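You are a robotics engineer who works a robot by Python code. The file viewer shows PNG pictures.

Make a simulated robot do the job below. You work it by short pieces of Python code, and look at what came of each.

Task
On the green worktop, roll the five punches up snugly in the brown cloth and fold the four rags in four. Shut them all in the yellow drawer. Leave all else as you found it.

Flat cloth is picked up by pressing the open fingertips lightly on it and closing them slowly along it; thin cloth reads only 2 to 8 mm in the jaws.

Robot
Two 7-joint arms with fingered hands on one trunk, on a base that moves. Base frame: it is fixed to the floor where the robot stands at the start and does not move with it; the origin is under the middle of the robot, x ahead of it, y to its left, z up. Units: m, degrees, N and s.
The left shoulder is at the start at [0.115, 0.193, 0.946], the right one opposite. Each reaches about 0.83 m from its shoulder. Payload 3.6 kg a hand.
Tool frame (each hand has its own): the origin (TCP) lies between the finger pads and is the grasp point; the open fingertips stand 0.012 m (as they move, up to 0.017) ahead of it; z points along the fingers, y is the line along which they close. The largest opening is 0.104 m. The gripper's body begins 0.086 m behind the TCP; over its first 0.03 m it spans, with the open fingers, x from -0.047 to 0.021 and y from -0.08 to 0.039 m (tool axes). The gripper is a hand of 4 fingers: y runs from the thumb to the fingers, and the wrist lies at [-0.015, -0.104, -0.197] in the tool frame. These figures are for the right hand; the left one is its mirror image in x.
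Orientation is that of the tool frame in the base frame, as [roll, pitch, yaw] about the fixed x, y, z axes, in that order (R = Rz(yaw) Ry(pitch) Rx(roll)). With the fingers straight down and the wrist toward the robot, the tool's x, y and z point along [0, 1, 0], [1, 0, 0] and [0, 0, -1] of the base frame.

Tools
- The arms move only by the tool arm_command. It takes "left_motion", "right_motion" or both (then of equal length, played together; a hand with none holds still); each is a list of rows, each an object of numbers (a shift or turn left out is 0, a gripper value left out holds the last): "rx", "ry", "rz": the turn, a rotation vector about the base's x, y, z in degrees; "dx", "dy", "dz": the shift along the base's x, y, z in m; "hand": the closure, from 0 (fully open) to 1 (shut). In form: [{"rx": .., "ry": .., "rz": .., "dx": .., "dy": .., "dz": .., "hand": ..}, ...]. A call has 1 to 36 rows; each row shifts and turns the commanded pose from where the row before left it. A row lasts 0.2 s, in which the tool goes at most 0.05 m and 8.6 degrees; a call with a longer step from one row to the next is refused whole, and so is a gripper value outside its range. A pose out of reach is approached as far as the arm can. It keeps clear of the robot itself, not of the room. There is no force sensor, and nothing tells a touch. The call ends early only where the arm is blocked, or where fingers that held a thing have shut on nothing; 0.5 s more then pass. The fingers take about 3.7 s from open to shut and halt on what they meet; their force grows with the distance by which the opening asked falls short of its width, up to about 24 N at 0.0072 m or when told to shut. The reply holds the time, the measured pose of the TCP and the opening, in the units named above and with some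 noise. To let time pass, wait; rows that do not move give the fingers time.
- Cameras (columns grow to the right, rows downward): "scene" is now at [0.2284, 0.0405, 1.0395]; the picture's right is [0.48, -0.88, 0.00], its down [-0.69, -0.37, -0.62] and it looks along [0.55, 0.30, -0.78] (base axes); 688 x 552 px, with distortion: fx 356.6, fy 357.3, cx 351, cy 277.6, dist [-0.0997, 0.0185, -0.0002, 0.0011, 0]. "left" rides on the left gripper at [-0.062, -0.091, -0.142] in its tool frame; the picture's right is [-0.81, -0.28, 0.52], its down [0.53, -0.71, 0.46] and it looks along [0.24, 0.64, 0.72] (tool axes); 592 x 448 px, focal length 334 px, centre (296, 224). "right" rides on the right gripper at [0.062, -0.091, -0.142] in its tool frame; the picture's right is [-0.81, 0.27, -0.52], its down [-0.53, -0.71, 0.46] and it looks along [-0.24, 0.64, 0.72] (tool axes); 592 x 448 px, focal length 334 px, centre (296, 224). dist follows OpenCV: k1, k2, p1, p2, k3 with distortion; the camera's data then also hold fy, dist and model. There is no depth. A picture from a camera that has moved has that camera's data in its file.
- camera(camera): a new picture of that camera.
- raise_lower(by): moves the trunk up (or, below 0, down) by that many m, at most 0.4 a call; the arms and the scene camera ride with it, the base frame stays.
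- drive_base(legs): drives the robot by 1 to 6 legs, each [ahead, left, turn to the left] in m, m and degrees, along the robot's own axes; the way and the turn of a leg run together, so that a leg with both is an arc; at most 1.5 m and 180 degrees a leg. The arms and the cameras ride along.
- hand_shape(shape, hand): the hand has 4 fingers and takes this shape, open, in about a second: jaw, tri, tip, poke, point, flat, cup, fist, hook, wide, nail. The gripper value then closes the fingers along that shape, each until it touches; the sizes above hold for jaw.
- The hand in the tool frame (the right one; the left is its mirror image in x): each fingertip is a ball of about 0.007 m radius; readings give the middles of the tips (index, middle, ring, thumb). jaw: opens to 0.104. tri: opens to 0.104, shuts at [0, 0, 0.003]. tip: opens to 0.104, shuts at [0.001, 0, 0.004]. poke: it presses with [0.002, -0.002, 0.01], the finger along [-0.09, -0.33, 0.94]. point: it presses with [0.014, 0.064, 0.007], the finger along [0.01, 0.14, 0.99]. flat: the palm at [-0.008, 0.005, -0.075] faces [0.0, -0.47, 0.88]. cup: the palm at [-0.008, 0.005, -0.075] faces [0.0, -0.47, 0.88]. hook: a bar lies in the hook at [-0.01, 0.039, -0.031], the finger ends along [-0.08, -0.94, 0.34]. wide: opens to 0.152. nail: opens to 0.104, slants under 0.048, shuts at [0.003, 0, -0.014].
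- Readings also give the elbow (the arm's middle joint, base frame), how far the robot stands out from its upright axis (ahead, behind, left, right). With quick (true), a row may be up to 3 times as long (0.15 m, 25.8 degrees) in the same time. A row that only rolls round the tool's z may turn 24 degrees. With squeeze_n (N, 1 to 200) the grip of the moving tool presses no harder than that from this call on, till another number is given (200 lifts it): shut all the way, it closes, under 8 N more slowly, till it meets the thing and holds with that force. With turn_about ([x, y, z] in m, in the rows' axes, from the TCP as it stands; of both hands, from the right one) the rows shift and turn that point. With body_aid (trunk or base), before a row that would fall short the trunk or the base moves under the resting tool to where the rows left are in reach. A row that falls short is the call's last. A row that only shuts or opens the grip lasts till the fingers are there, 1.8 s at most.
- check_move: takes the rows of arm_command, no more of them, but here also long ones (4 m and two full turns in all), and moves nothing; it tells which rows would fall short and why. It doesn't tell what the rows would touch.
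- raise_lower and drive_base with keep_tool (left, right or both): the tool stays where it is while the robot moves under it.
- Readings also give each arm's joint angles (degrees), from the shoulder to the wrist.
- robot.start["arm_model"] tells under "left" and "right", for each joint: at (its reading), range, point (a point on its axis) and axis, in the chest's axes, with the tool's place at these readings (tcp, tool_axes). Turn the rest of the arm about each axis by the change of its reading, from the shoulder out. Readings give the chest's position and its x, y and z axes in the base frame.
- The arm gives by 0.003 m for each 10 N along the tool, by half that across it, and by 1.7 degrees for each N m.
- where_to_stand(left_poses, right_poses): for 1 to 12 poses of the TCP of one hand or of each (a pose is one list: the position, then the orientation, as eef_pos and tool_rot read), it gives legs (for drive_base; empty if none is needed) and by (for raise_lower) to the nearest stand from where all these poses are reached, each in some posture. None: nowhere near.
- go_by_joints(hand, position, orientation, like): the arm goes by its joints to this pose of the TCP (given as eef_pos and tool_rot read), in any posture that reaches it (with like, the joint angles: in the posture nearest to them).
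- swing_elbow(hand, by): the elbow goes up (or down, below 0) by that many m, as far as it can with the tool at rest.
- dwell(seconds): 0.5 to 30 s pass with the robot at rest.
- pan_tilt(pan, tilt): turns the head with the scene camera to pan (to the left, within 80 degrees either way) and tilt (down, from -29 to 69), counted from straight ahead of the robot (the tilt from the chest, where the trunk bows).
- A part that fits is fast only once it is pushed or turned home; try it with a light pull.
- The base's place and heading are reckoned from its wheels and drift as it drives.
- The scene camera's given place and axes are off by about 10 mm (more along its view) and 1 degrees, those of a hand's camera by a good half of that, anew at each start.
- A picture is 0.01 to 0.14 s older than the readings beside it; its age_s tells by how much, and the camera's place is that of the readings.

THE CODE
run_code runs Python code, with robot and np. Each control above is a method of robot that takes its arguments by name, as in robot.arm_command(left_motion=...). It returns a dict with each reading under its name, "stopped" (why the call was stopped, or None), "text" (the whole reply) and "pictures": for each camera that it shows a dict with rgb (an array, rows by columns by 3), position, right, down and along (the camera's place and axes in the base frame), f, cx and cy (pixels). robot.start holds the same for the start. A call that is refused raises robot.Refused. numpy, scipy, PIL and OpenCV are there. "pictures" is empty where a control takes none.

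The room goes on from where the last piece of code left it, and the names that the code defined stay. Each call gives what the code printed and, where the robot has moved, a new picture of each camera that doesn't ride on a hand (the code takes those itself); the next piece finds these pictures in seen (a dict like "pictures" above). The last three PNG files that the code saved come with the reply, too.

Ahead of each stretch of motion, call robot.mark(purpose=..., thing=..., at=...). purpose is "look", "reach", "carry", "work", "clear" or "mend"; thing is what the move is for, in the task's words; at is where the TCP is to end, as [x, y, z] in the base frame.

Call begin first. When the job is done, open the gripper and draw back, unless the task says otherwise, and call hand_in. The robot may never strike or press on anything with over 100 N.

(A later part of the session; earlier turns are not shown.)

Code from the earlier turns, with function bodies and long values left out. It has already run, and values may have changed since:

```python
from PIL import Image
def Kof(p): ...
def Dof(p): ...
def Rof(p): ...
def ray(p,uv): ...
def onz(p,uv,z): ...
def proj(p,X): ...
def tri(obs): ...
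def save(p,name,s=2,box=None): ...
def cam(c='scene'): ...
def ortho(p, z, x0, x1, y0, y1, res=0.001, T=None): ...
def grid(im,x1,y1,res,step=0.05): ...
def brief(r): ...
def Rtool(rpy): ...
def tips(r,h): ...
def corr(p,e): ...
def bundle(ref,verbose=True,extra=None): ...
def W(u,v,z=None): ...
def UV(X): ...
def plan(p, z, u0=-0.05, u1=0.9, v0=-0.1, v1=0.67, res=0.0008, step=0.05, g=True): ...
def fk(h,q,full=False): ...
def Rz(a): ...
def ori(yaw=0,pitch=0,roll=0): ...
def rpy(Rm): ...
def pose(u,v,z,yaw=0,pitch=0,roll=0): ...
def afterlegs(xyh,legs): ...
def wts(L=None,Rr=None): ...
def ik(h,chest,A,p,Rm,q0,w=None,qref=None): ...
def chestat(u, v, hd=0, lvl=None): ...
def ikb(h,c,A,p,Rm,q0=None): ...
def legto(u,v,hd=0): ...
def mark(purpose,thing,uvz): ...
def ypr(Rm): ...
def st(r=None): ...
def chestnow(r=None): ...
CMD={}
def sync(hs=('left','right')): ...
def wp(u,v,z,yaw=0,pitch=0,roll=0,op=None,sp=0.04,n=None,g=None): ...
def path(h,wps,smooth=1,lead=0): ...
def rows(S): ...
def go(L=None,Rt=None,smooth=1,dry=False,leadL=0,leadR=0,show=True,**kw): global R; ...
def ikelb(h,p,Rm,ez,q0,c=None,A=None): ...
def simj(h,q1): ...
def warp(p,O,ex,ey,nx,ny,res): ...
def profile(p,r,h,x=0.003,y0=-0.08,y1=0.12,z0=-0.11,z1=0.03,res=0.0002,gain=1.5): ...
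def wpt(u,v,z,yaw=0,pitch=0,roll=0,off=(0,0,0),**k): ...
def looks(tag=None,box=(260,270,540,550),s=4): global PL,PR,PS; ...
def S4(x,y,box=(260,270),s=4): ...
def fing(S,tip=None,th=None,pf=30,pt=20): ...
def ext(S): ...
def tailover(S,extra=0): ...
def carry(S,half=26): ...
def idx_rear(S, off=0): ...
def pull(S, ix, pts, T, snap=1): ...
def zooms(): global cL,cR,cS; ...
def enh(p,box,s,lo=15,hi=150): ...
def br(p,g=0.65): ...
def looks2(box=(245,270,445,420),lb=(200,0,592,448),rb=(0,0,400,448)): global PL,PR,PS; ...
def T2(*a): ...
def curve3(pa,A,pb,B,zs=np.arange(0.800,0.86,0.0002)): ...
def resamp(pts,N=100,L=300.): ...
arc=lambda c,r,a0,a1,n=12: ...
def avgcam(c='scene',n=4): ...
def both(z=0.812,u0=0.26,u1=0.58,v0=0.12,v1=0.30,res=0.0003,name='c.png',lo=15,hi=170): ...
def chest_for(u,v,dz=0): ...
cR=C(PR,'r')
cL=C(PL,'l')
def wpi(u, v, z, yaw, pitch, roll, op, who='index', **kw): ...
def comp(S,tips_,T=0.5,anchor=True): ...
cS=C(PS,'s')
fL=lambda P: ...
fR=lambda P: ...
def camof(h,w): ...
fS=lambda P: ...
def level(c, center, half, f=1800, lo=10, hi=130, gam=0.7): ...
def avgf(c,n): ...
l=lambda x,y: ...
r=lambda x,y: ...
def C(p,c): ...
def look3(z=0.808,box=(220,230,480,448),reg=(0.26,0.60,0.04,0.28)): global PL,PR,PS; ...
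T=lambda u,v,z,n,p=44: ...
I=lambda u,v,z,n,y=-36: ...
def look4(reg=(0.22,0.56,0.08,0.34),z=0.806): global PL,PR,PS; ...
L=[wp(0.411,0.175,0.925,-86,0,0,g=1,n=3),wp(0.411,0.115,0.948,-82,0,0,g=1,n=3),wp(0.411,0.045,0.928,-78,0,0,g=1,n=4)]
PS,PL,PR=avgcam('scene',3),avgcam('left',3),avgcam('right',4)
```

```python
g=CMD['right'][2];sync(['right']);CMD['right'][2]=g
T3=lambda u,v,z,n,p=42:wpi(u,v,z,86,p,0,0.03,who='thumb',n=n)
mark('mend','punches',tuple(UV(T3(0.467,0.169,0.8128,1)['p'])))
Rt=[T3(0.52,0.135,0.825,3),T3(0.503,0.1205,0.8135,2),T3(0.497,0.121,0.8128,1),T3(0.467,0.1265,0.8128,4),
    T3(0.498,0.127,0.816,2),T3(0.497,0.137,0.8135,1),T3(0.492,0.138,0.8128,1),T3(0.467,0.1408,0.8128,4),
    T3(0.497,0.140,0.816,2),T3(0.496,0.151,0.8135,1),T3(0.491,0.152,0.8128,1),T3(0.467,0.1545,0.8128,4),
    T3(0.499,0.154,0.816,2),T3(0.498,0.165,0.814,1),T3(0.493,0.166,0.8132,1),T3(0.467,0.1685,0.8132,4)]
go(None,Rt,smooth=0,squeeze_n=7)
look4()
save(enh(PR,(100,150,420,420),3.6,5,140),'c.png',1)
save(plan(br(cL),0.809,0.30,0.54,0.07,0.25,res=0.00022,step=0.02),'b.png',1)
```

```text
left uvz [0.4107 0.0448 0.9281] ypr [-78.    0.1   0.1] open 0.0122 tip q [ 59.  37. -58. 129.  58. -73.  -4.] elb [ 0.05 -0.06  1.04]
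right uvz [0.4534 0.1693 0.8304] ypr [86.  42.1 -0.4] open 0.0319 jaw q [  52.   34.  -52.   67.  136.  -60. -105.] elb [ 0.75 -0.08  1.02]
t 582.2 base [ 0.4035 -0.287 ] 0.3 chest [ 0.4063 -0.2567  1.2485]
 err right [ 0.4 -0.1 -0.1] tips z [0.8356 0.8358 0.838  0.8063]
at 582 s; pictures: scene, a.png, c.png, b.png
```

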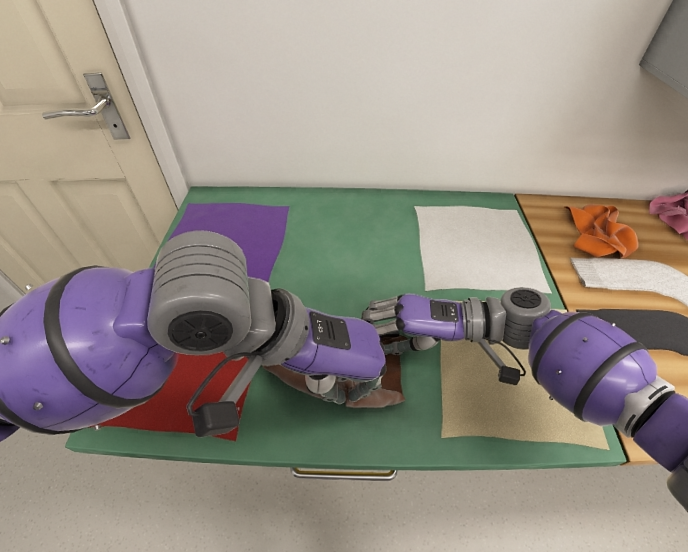

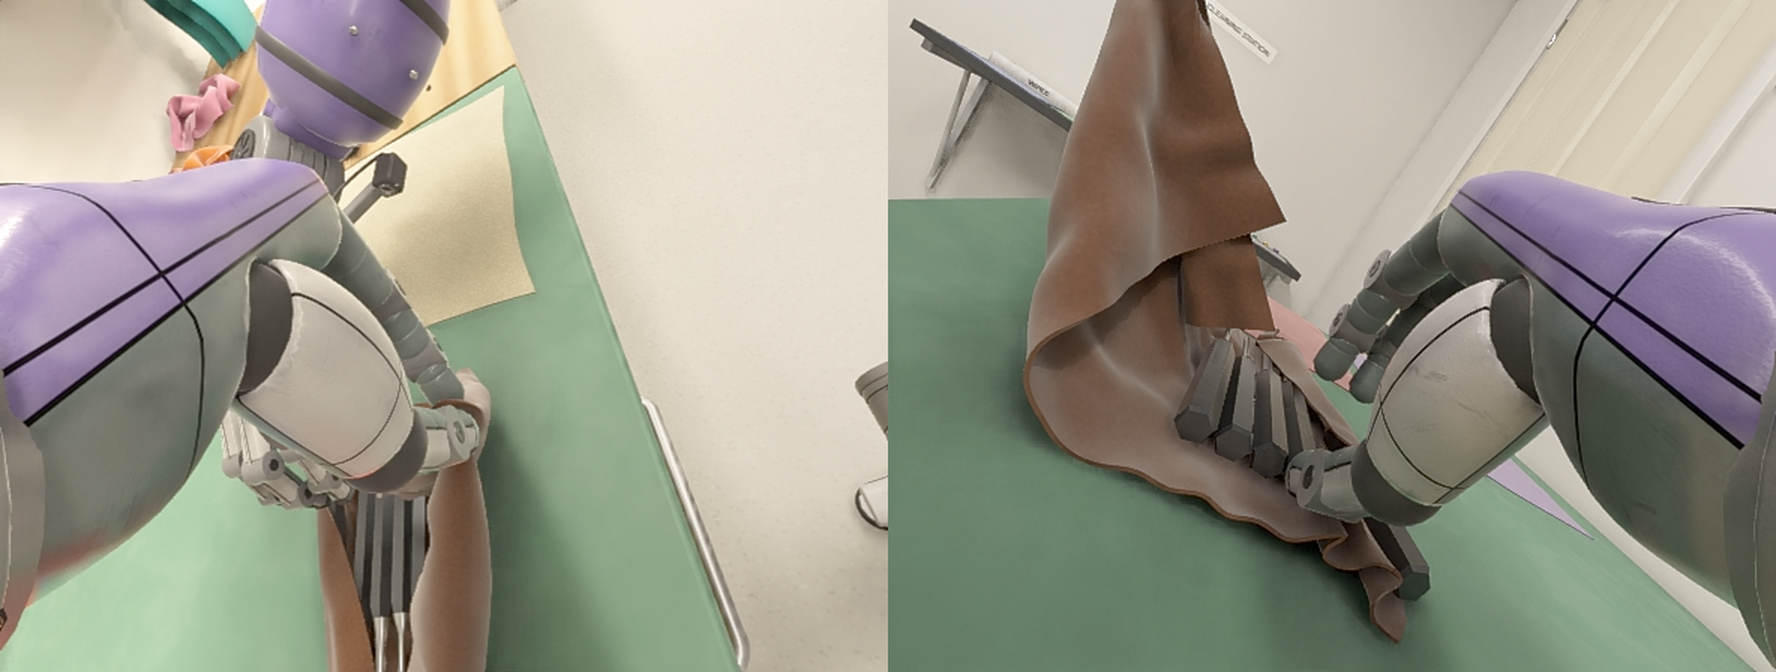

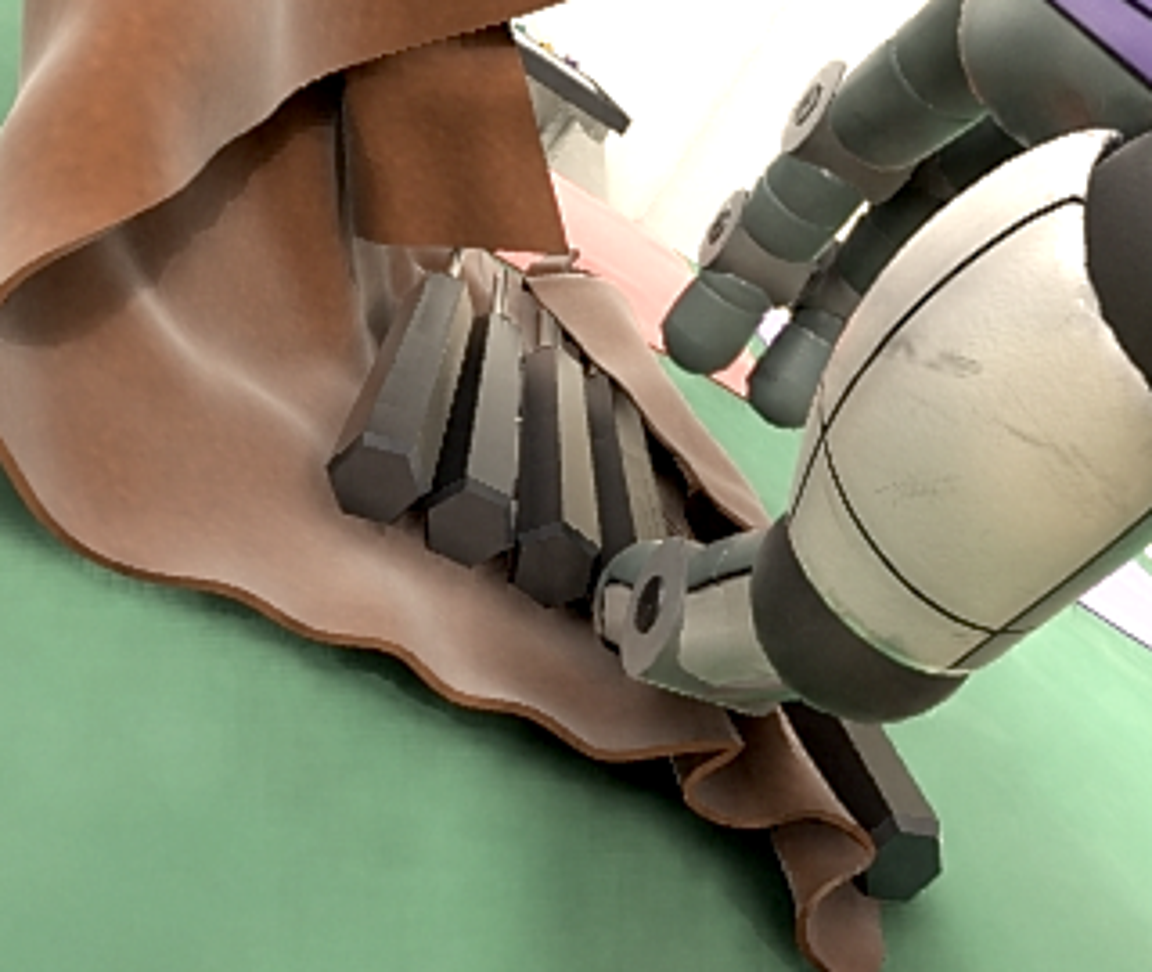

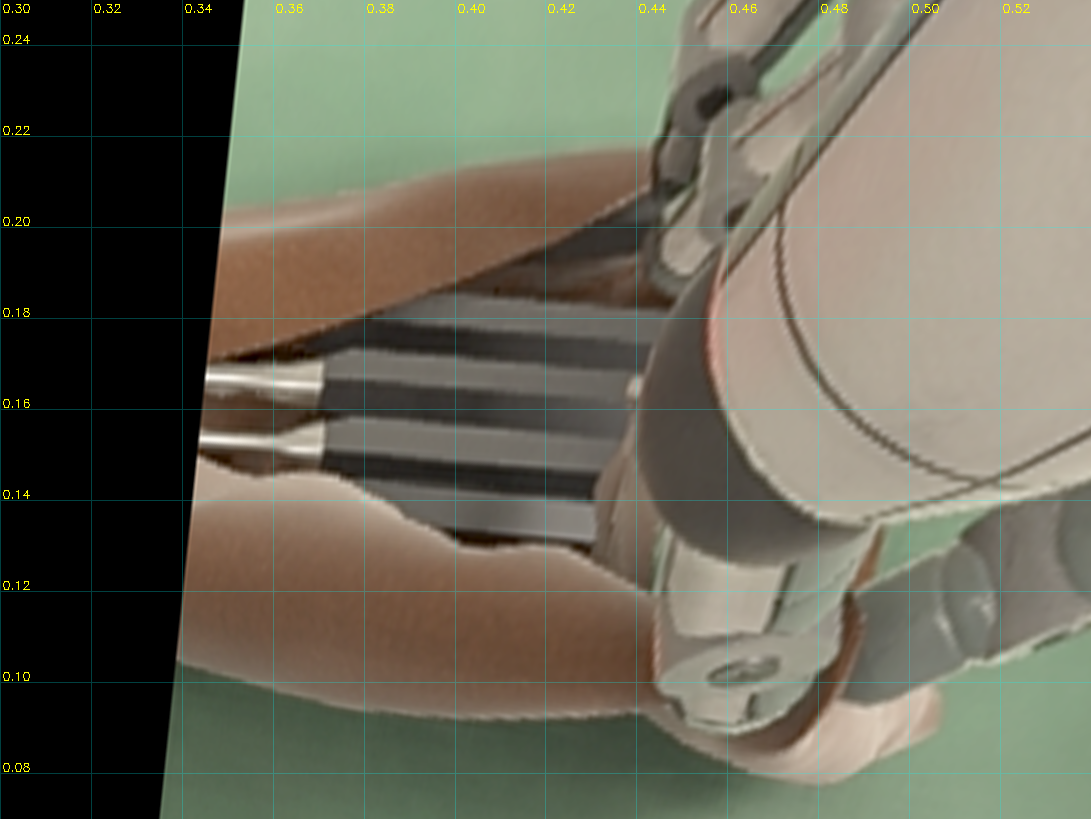

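```python
e5=UV(onz(cR,(349.6,389),0.8078)[0]);print(e5)
mark('mend','punches',tuple(UV(T3(0.467,0.205,0.8128,1)['p'])))
Rt=[T3(0.490,0.172,0.824,2),T3(0.513,0.200,0.826,2),T3(e5[0]+0.014,e5[1]+0.001,0.8135,2),T3(e5[0]+0.008,e5[1]+0.001,0.8122,1),T3(0.468,e5[1]-0.002,0.8128,5),
    T3(0.480,e5[1]-0.001,0.820,2),wp(0.52,0.20,0.865,78,25,0,op=0.04,n=4)]
go(None,Rt,smooth=0,squeeze_n=7)
look4()
save(enh(PR,(60,130,420,448),3.3,5,150),'c.png',1)
save(plan(br(cS),0.806,0.40,0.56,0.10,0.26,res=0.00018,step=0.02),'b.png',1)
```

```text
[0.495  0.2051 0.8078]
left uvz [0.4106 0.0448 0.9279] ypr [-78.    0.1   0.1] open 0.0122 tip q [ 59.  37. -58. 128.  58. -73.  -4.] elb [ 0.05 -0.06  1.04]
right uvz [0.5203 0.1994 0.8647] ypr [78.1 25.2 -0.1] open 0.0406 jaw q [ 60.  47. -58.  82. 123. -49. -81.] elb [ 0.81 -0.08  1.07]
t 586.5 base [ 0.4035 -0.287 ] 0.3 chest [ 0.4063 -0.2566  1.2485]
 err right [ 0.3 -0.6 -0.3] tips z [0.8649 0.8654 0.8693 0.8433]
at 587 s; pictures: scene, a.png, c.png, b.png
```

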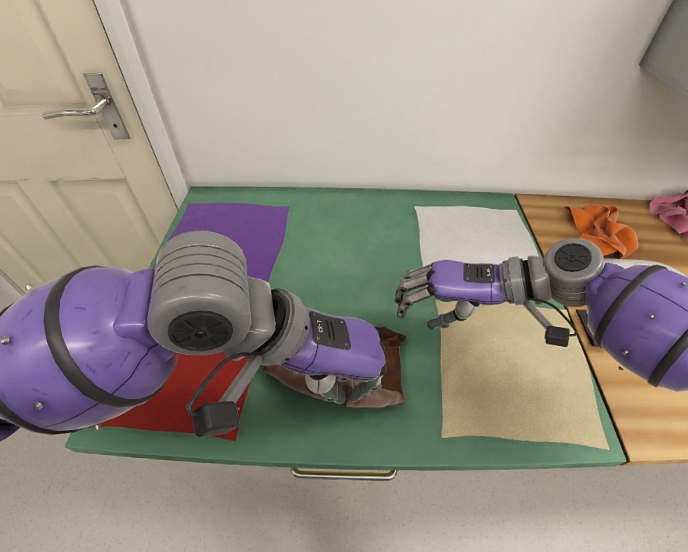

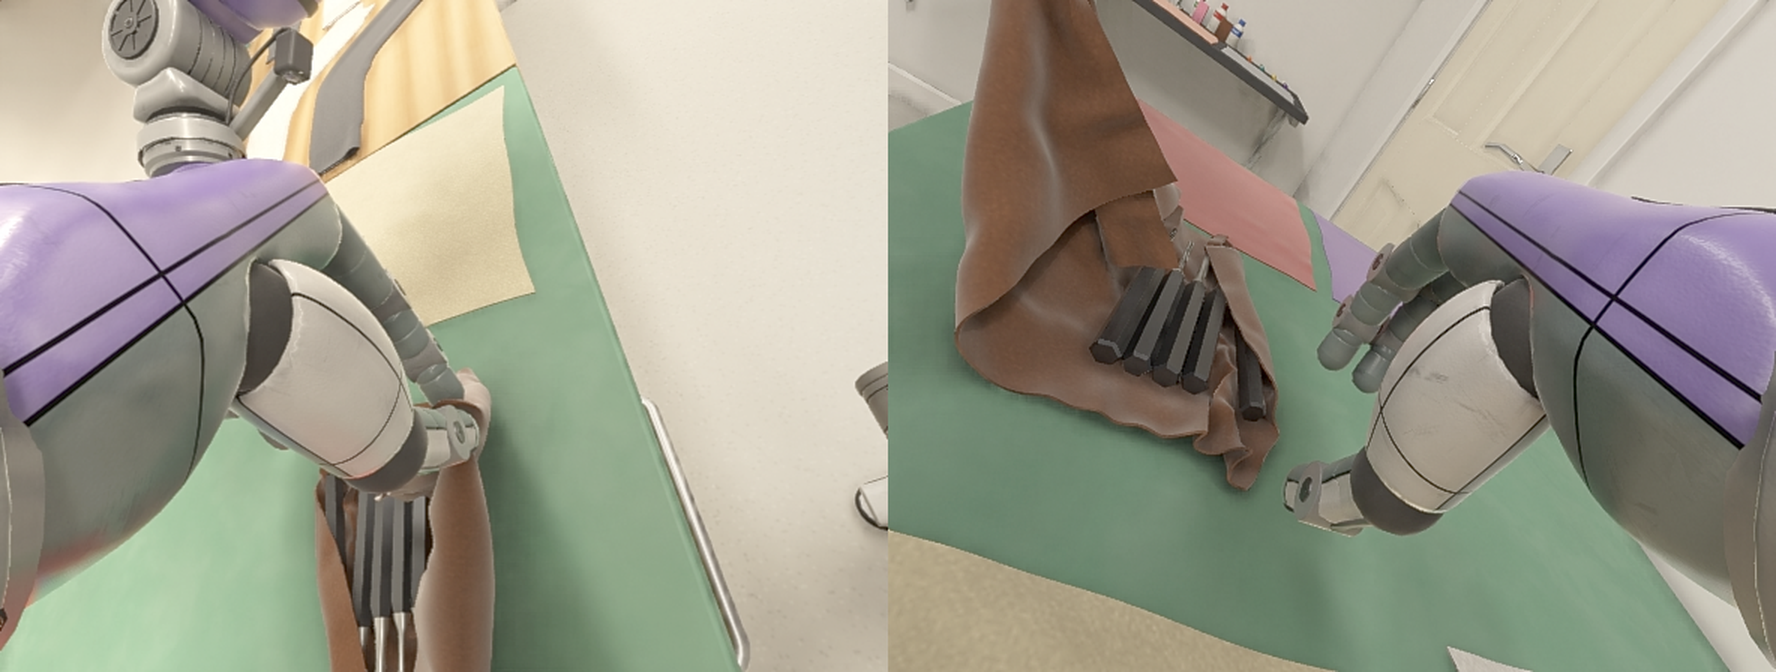

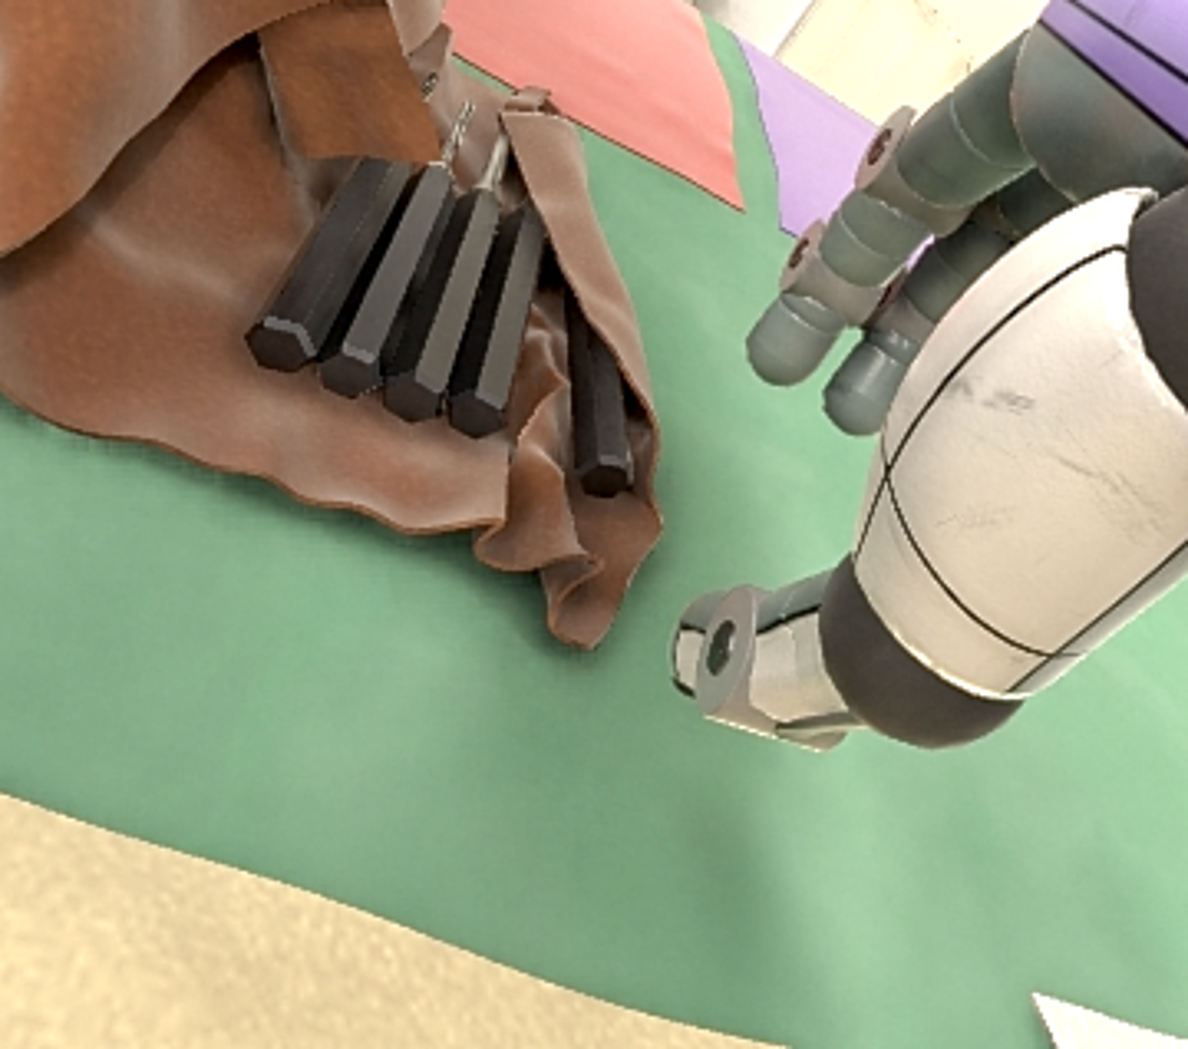

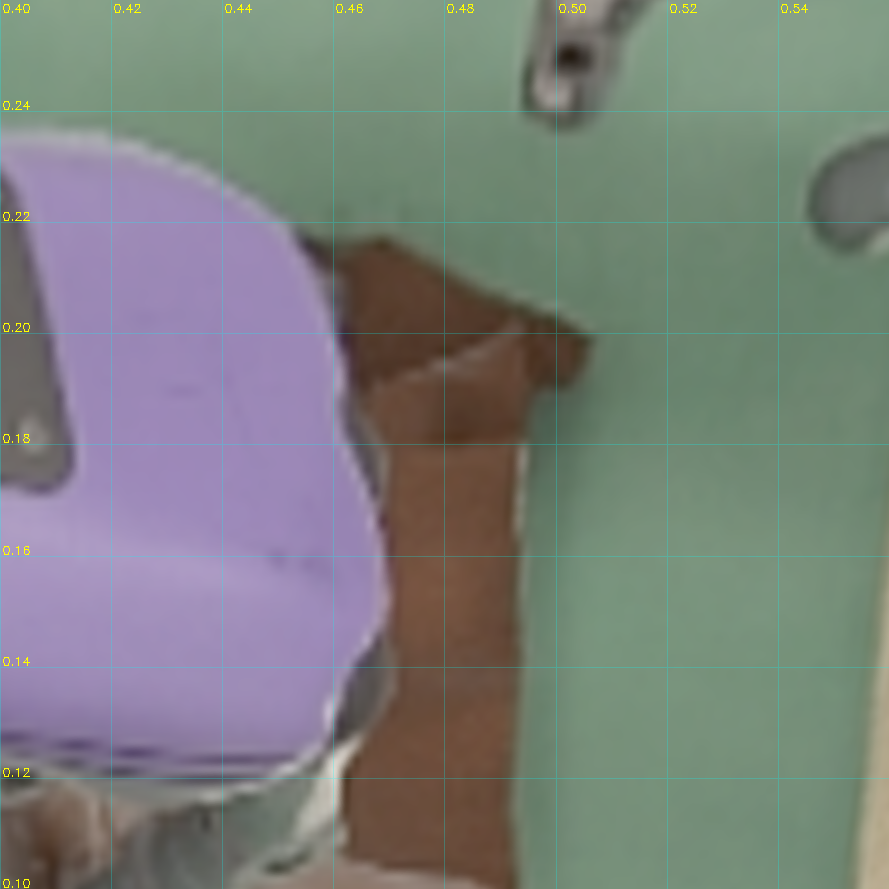

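```python
T4=lambda u,v,z,n,y=68:wpi(u,v,z,y,34,0,0.04,who='thumb',n=n)
Rt=[T4(0.490,0.204,0.828,4),T4(0.479,0.2035,0.818,2),T4(0.479,0.2035,0.8076,3),T4(0.479,0.2035,0.8076,1),T4(0.478,0.250,0.8076,9,60)]
mark('mend','brown cloth',tuple(UV(Rt[-1]['p'])))
go(None,Rt,squeeze_n=7)
look4()
save(enh(PR,(20,100,420,448),3,5,150),'c.png',1)
save(plan(br(cS),0.806,0.38,0.56,0.10,0.30,res=0.0002,step=0.02),'b.png',1)
```

```text
left uvz [0.4107 0.0444 0.9283] ypr [-78.    0.1   0.1] open 0.0122 tip q [ 59.  37. -58. 129.  58. -73.  -4.] elb [ 0.05 -0.06  1.04]
right uvz [0.4601 0.2588 0.8276] ypr [60.1 33.8 -0.2] open 0.0412 jaw q [ 54.  35. -55.  73. 126. -29. -86.] elb [ 0.76 -0.07  1.03]
t 591.3 base [ 0.4035 -0.287 ] 0.3 chest [ 0.4062 -0.2573  1.2484]
 err right [-0.2 -1.4  2. ] tips z [0.8317 0.8321 0.8358 0.8029]
at 592 s; pictures: scene, a.png, c.png, b.png
```

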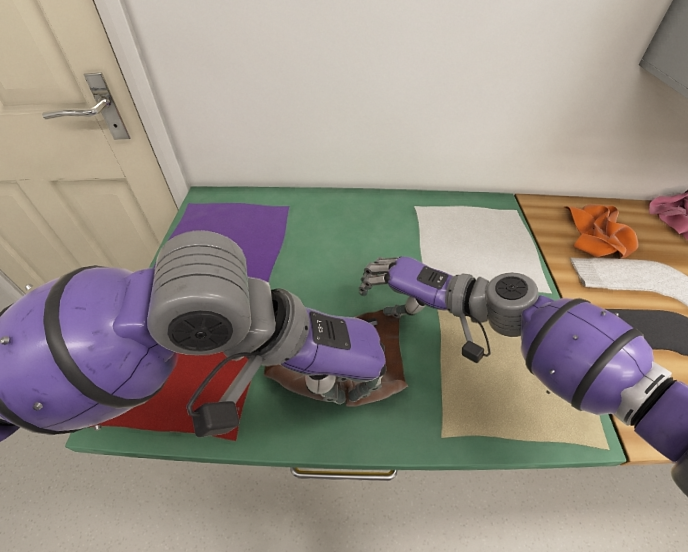

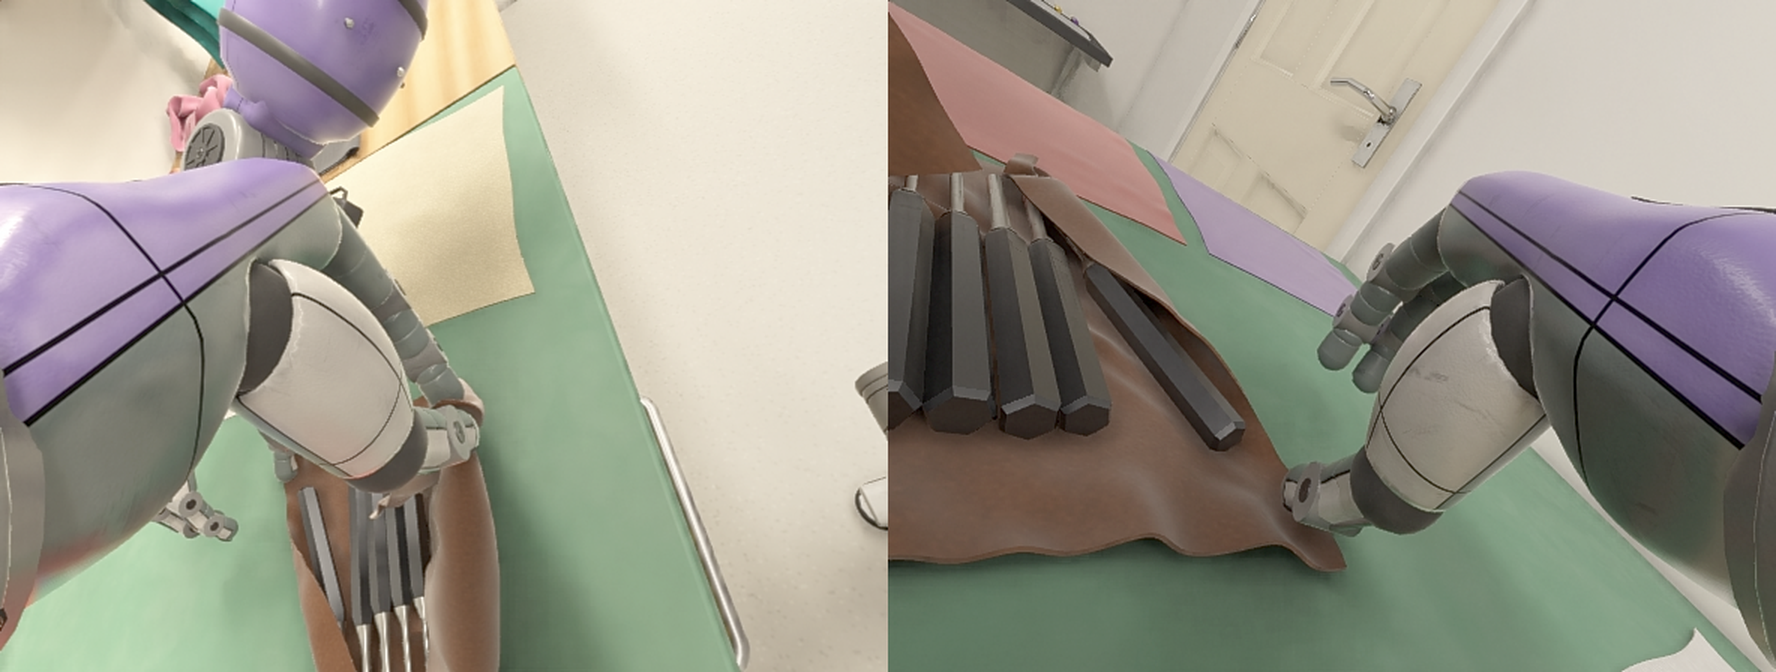

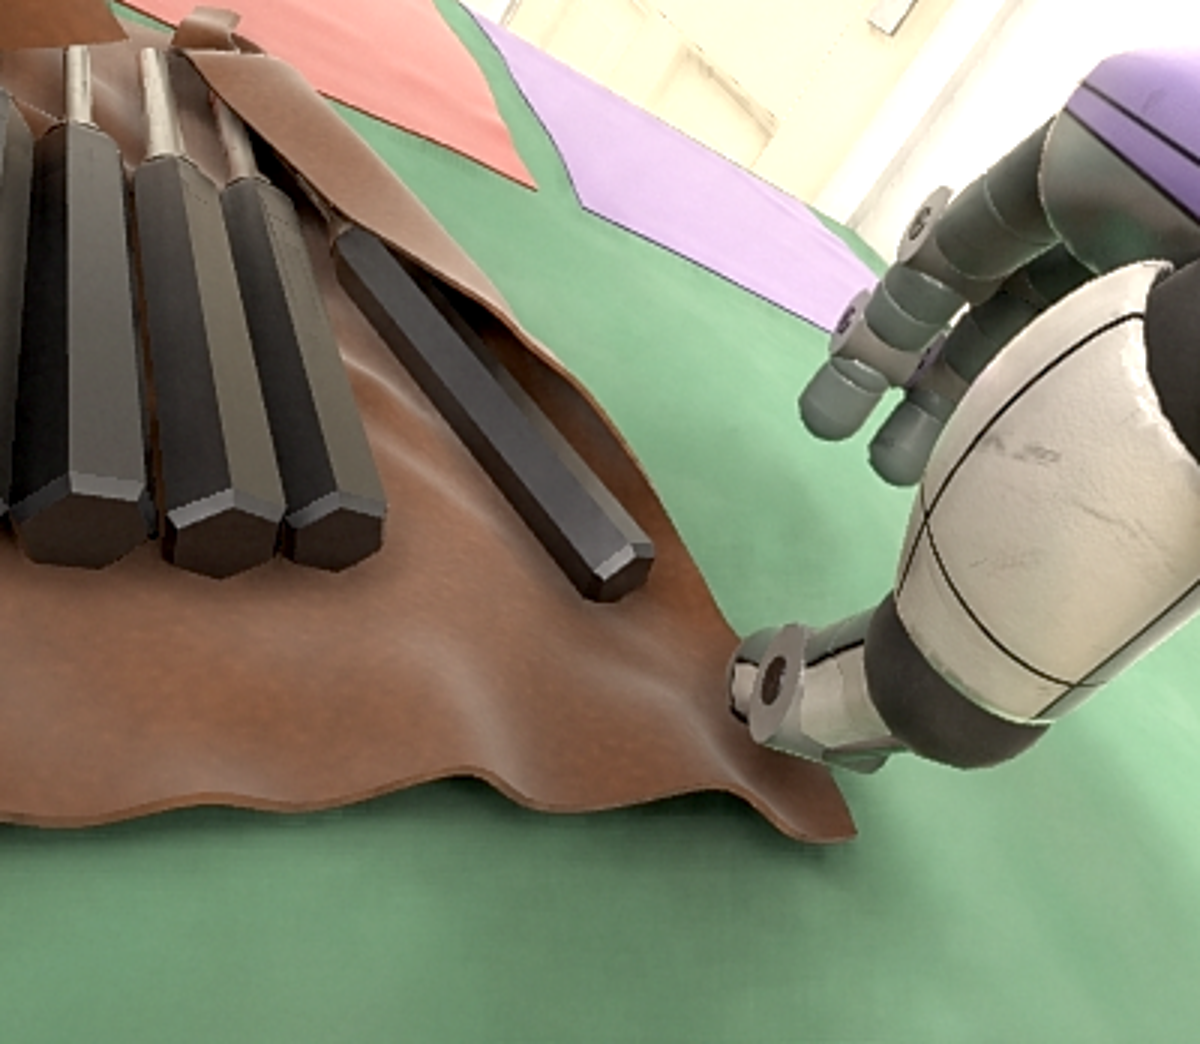

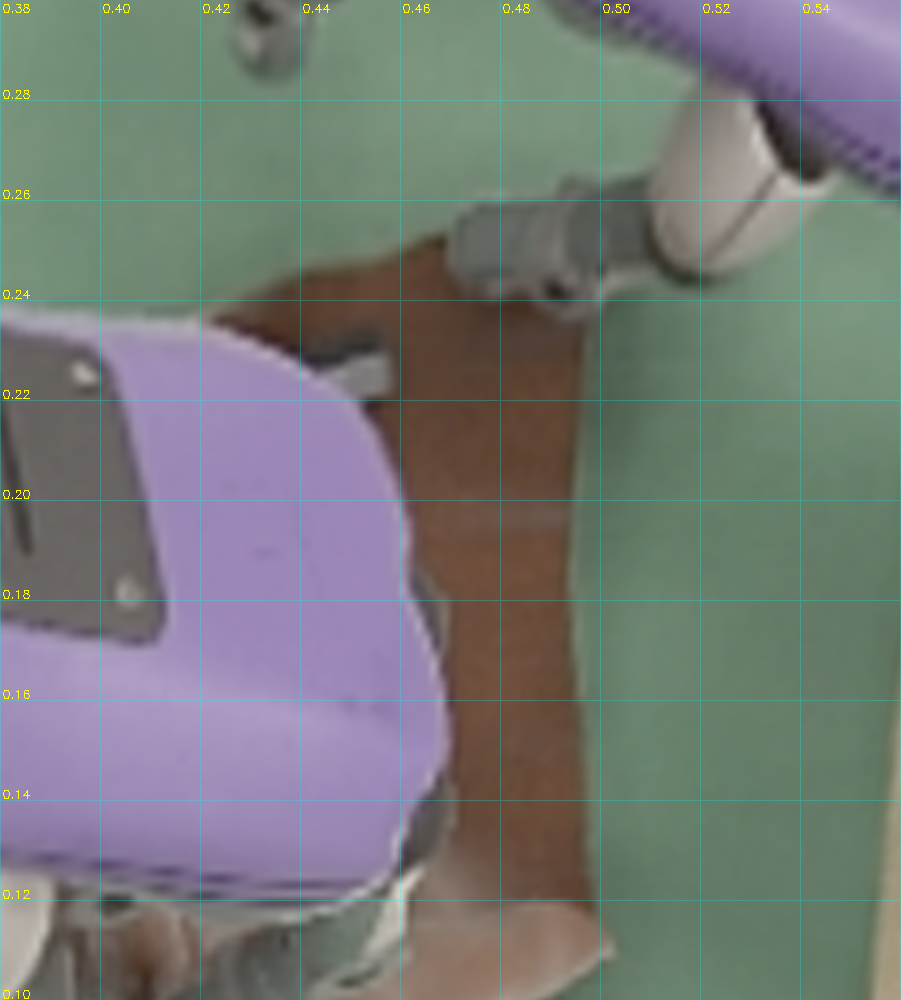

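```python
PS,PL,PR=avgcam('scene',3),avgcam('left',3),avgcam('right',4);zooms()
save(plan(br(cL),0.809,0.32,0.52,0.09,0.27,res=0.0002,step=0.02),'a.png',1)
Image.fromarray(level(cR,W(0.43,0.185,0.812),(600,330),f=1500,lo=5,hi=140)).save('b.png')
save(plan(br(cR,0.55),0.809,0.28,0.52,0.11,0.27,res=0.0002,step=0.02),'c.png',1)
```

```text
at 592 s; pictures: a.png, b.png, c.png
```

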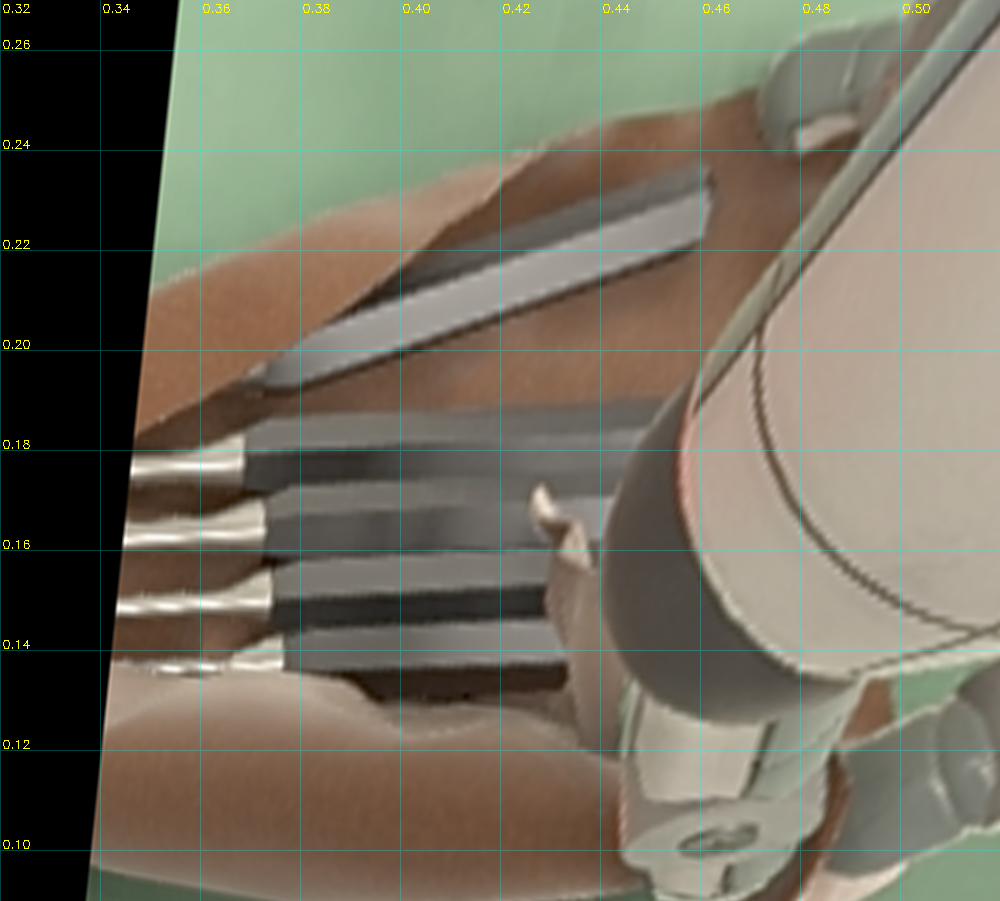

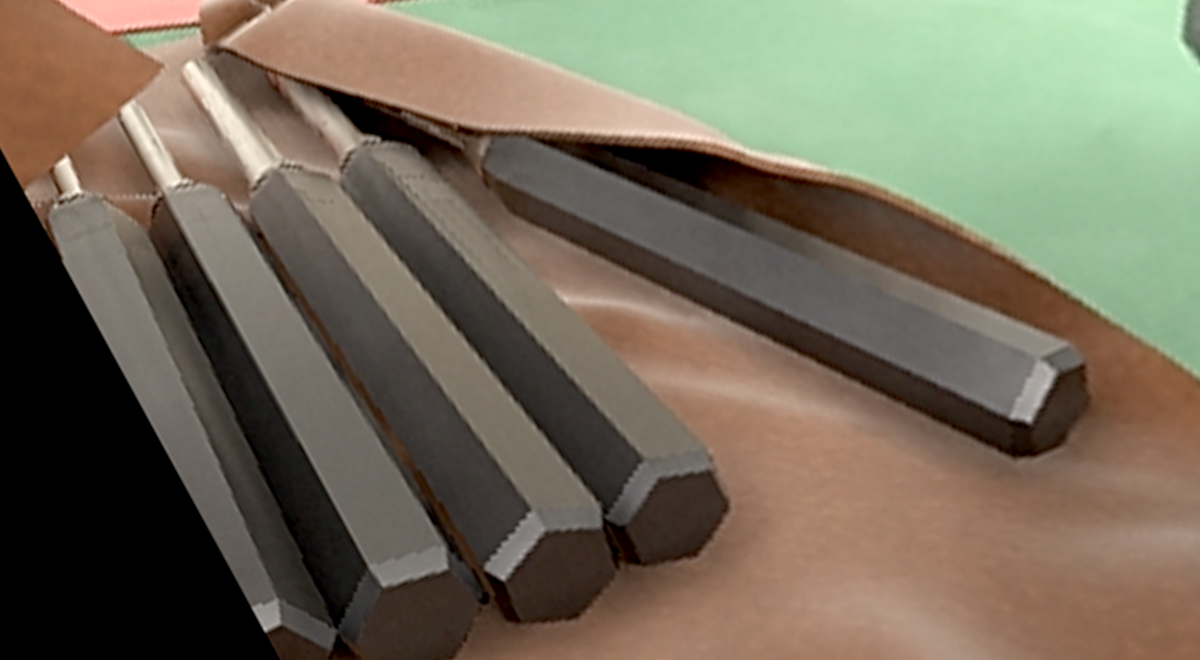

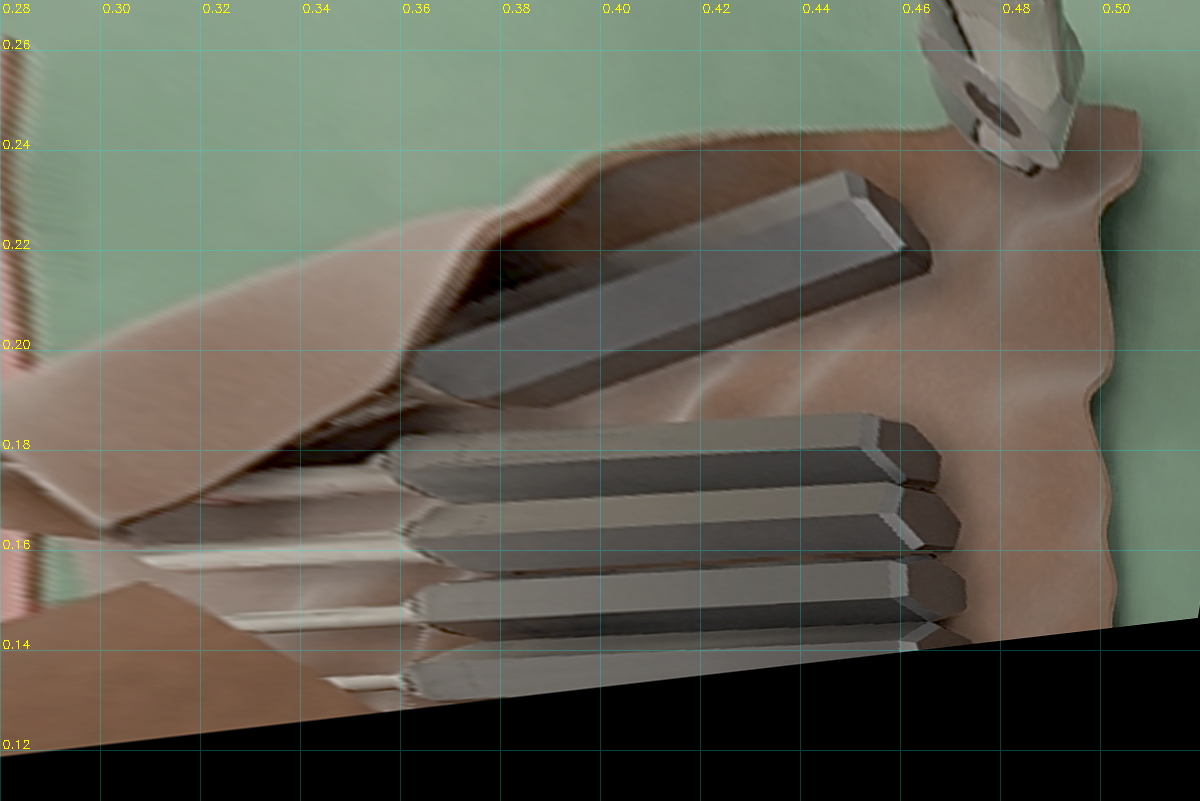

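```python
T5=lambda u,v,z,n,y=66:wpi(u,v,z,y,36,0,0.04,who='thumb',n=n)
Rt=[T5(0.474,0.248,0.826,2,62),T5(0.440,0.238,0.828,2),T5(0.437,0.2345,0.8165,2),T5(0.437,0.2065,0.816,6),T5(0.445,0.212,0.832,2),wp(0.475,0.235,0.86,78,10,0,op=0.06,n=4)]
mark('mend','punches',tuple(UV(T5(0.437,0.2065,0.816,1)['p'])))
go(None,Rt,smooth=0,squeeze_n=7,show=False)
R=robot.hand_shape(shape='tip',hand='right');sync(['right']);CMD['right'][2]=0
st()
PS,PL,PR=avgcam('scene',2),avgcam('left',2),avgcam('right',3);zooms()
save(plan(br(cL),0.809,0.32,0.52,0.09,0.27,res=0.0002,step=0.02),'a.png',1)
save(enh(PR,(0,100,420,448),2.8,5,150),'b.png',1)
save(plan(br(cR,0.55),0.804,0.28,0.52,0.11,0.28,res=0.0002,step=0.02),'c.png',1)
```

```text
left uvz [0.4107 0.0448 0.9281] ypr [-78.    0.1   0.1] open 0.0122 tip q [ 59.  37. -58. 129.  58. -73.  -4.] elb [ 0.05 -0.06  1.04]
right uvz [0.4752 0.2344 0.8598] ypr [78.1 10.1 -0.4] open 0.0989 tip q [ 80.  38. -78.  78. 108. -45. -59.] elb [ 0.77 -0.01  1.11]
t 596.8 base [ 0.4035 -0.287 ] 0.3 chest [ 0.4064 -0.2565  1.2482]
at 597 s; pictures: scene, a.png, b.png, c.png
```

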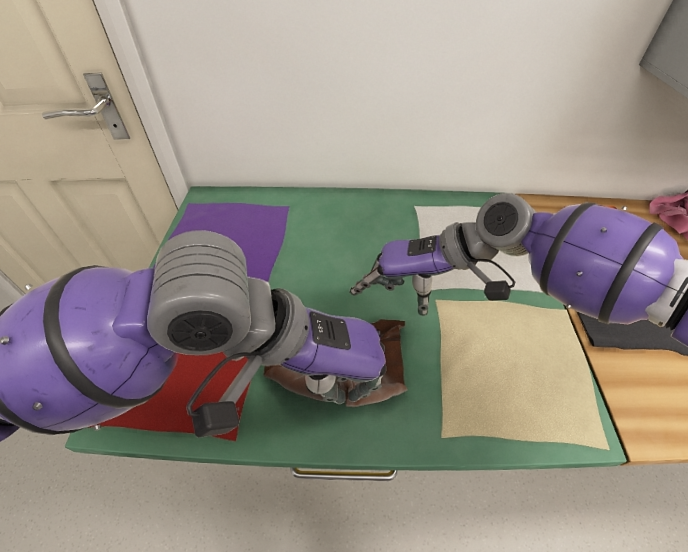

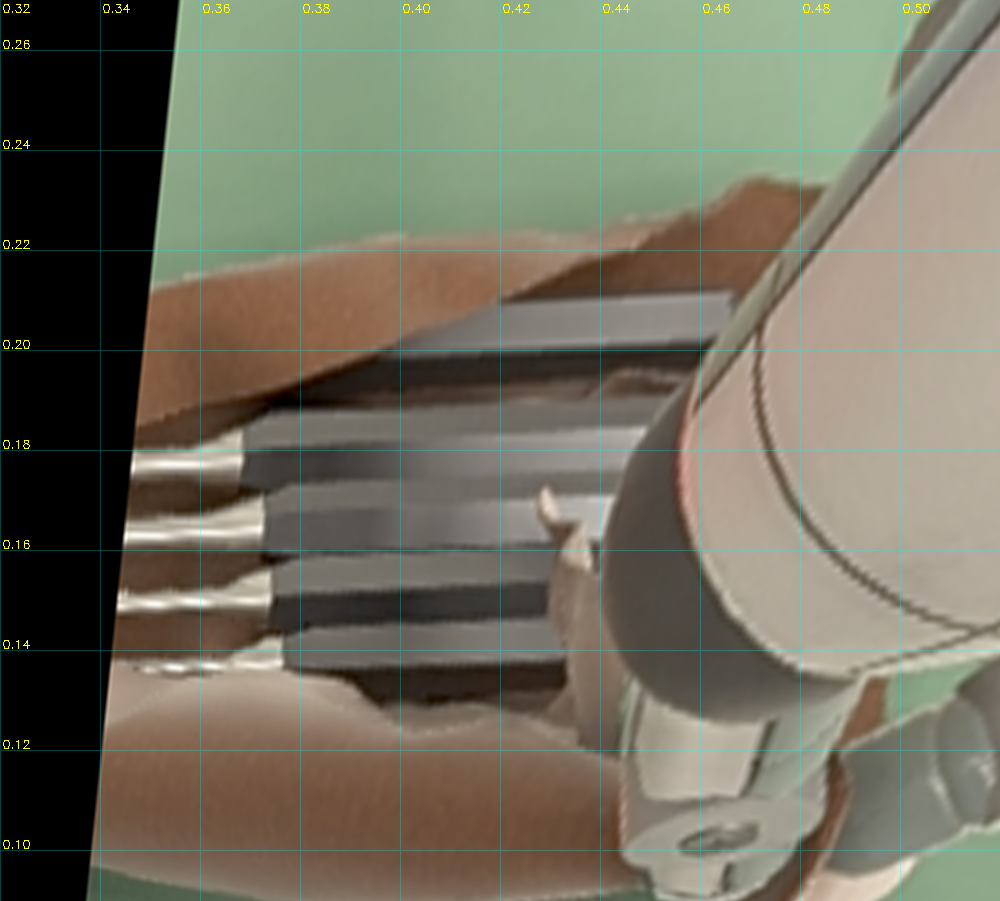

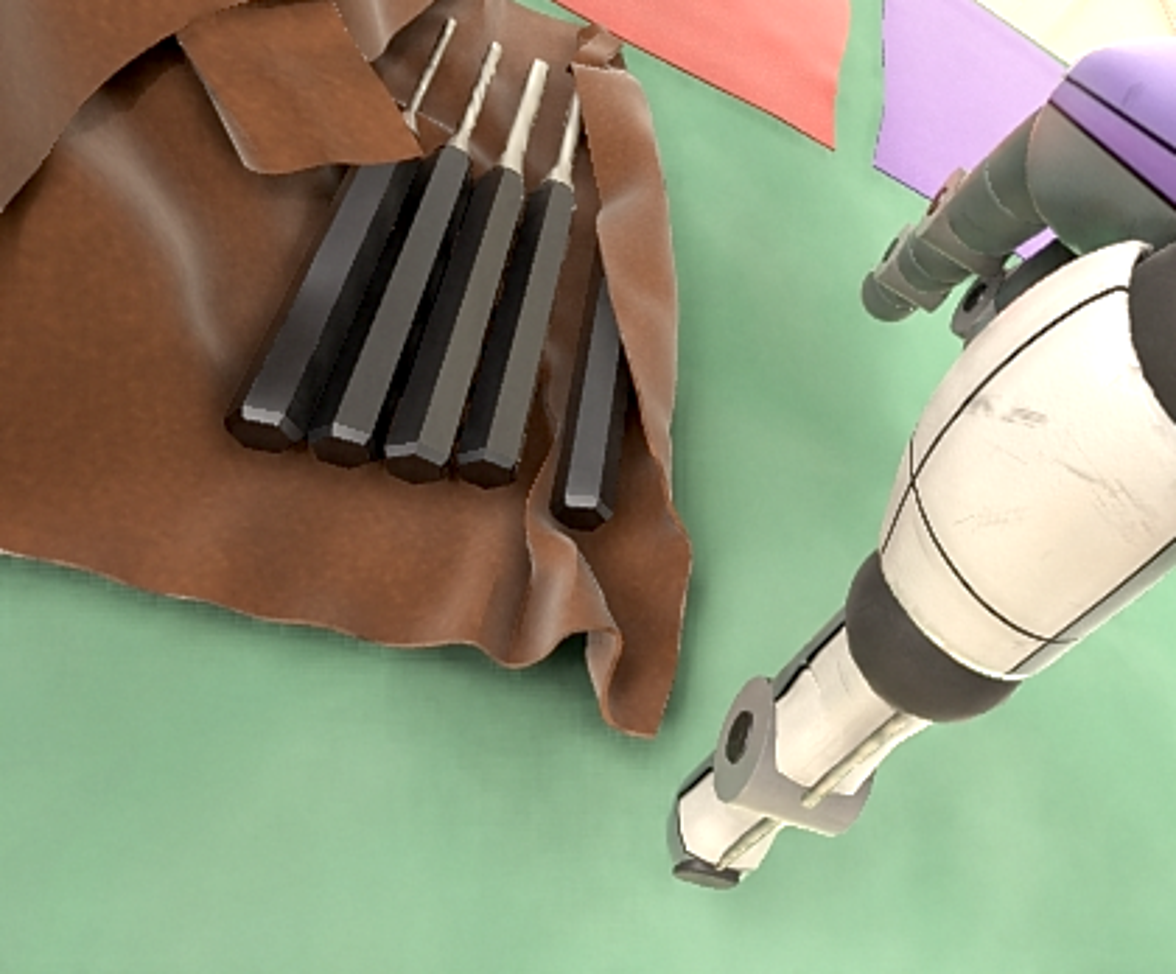

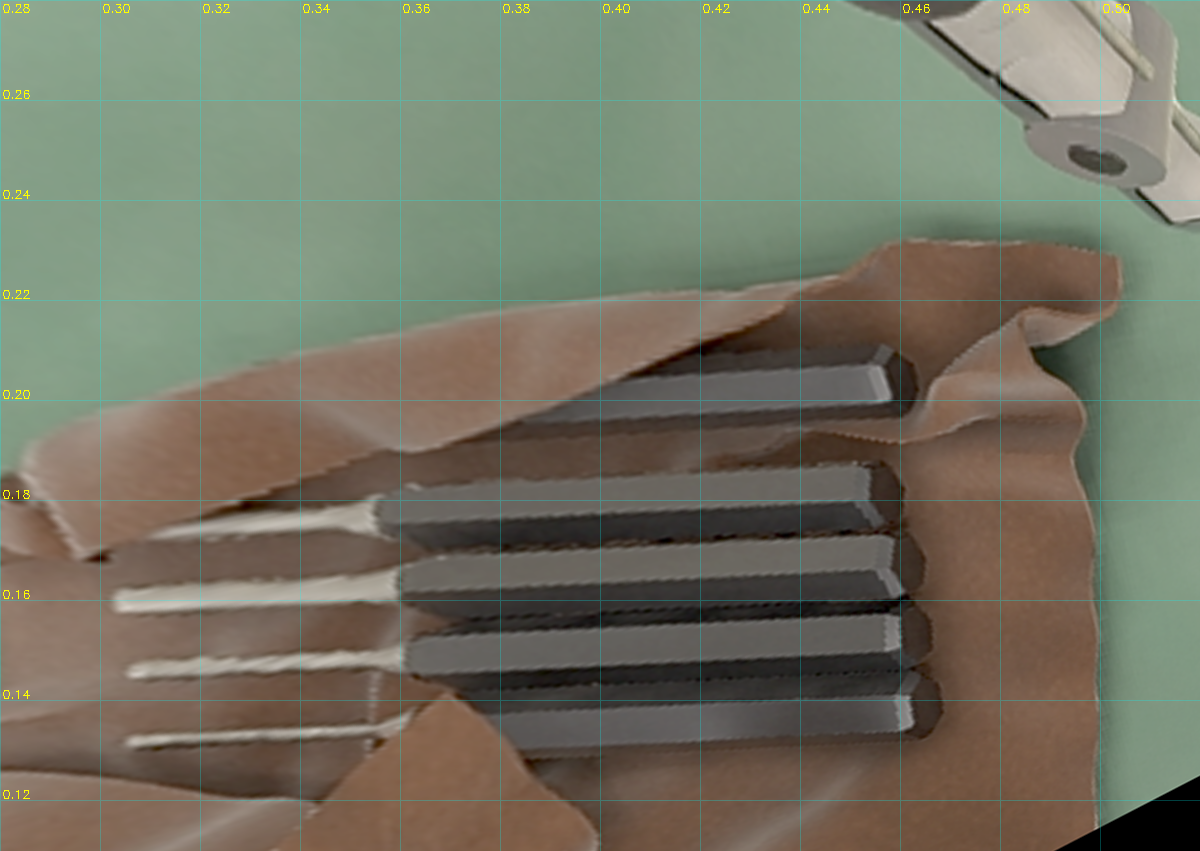

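```python
mark('mend','brown cloth',(0.472,0.2255,0.812))
Rt=[wp(0.4775,0.2255,0.835,86,0.8,0,op=0.03,n=11),wp(0.4775,0.2255,0.8122,86,0.8,0,op=0.026,n=4),wp(0.4775,0.2255,0.8122,86,0.8,0,op=0.026,n=1),wp(0.472,0.2255,0.8122,86,0.8,0,g=1,n=9)]
go(None,Rt,squeeze_n=4)
go(None,[wp(0.476,0.240,0.832,86,0.8,0,g=1,n=4)],squeeze_n=7)
def look5():
    global PS,PL,PR
    PS,PL,PR=avgcam('scene',2),avgcam('left',2),avgcam('right',3);zooms()
    save(plan(br(cL),0.809,0.32,0.52,0.09,0.27,res=0.0002,step=0.02),'a.png',1)
    save(enh(PR,(0,100,420,448),2.8,5,150),'b.png',1)
    save(plan(br(cR,0.55),0.809,0.26,0.52,0.11,0.28,res=0.00022,step=0.02),'c.png',1)
look5()
```

```text
left uvz [0.4108 0.0447 0.9282] ypr [-78.    0.1   0.1] open 0.0122 tip q [ 59.  37. -58. 129.  58. -73.  -4.] elb [ 0.05 -0.06  1.04]
right uvz [0.472  0.226  0.8118] ypr [85.7  0.8  0.5] open 0.0113 tip q [ 80.  32. -82.  70. 102. -50. -62.] elb [0.74 0.01 1.1 ]
t 602.6 base [ 0.4035 -0.287 ] 0.3 chest [ 0.4064 -0.2565  1.2482]
 err right [-0.   0.5 -0.4] tips z [0.8016 0.8594 0.868  0.8036]
left uvz [0.4108 0.0448 0.928 ] ypr [-78.    0.1   0.1] open 0.0122 tip q [ 59.  37. -58. 128.  58. -73.  -4.] elb [ 0.05 -0.06  1.04]
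right uvz [0.4756 0.2403 0.8312] ypr [85.7  0.8  0.5] open 0.0081 tip q [ 83.  31. -83.  69. 105. -52. -63.] elb [0.73 0.01 1.11]
t 603.9 base [ 0.4035 -0.287 ] 0.3 chest [ 0.4063 -0.2569  1.2491]
 err right [-0.4  0.3 -0.8] tips z [0.8213 0.8819 0.8895 0.8227]
at 604 s; pictures: scene, a.png, b.png, c.png
```

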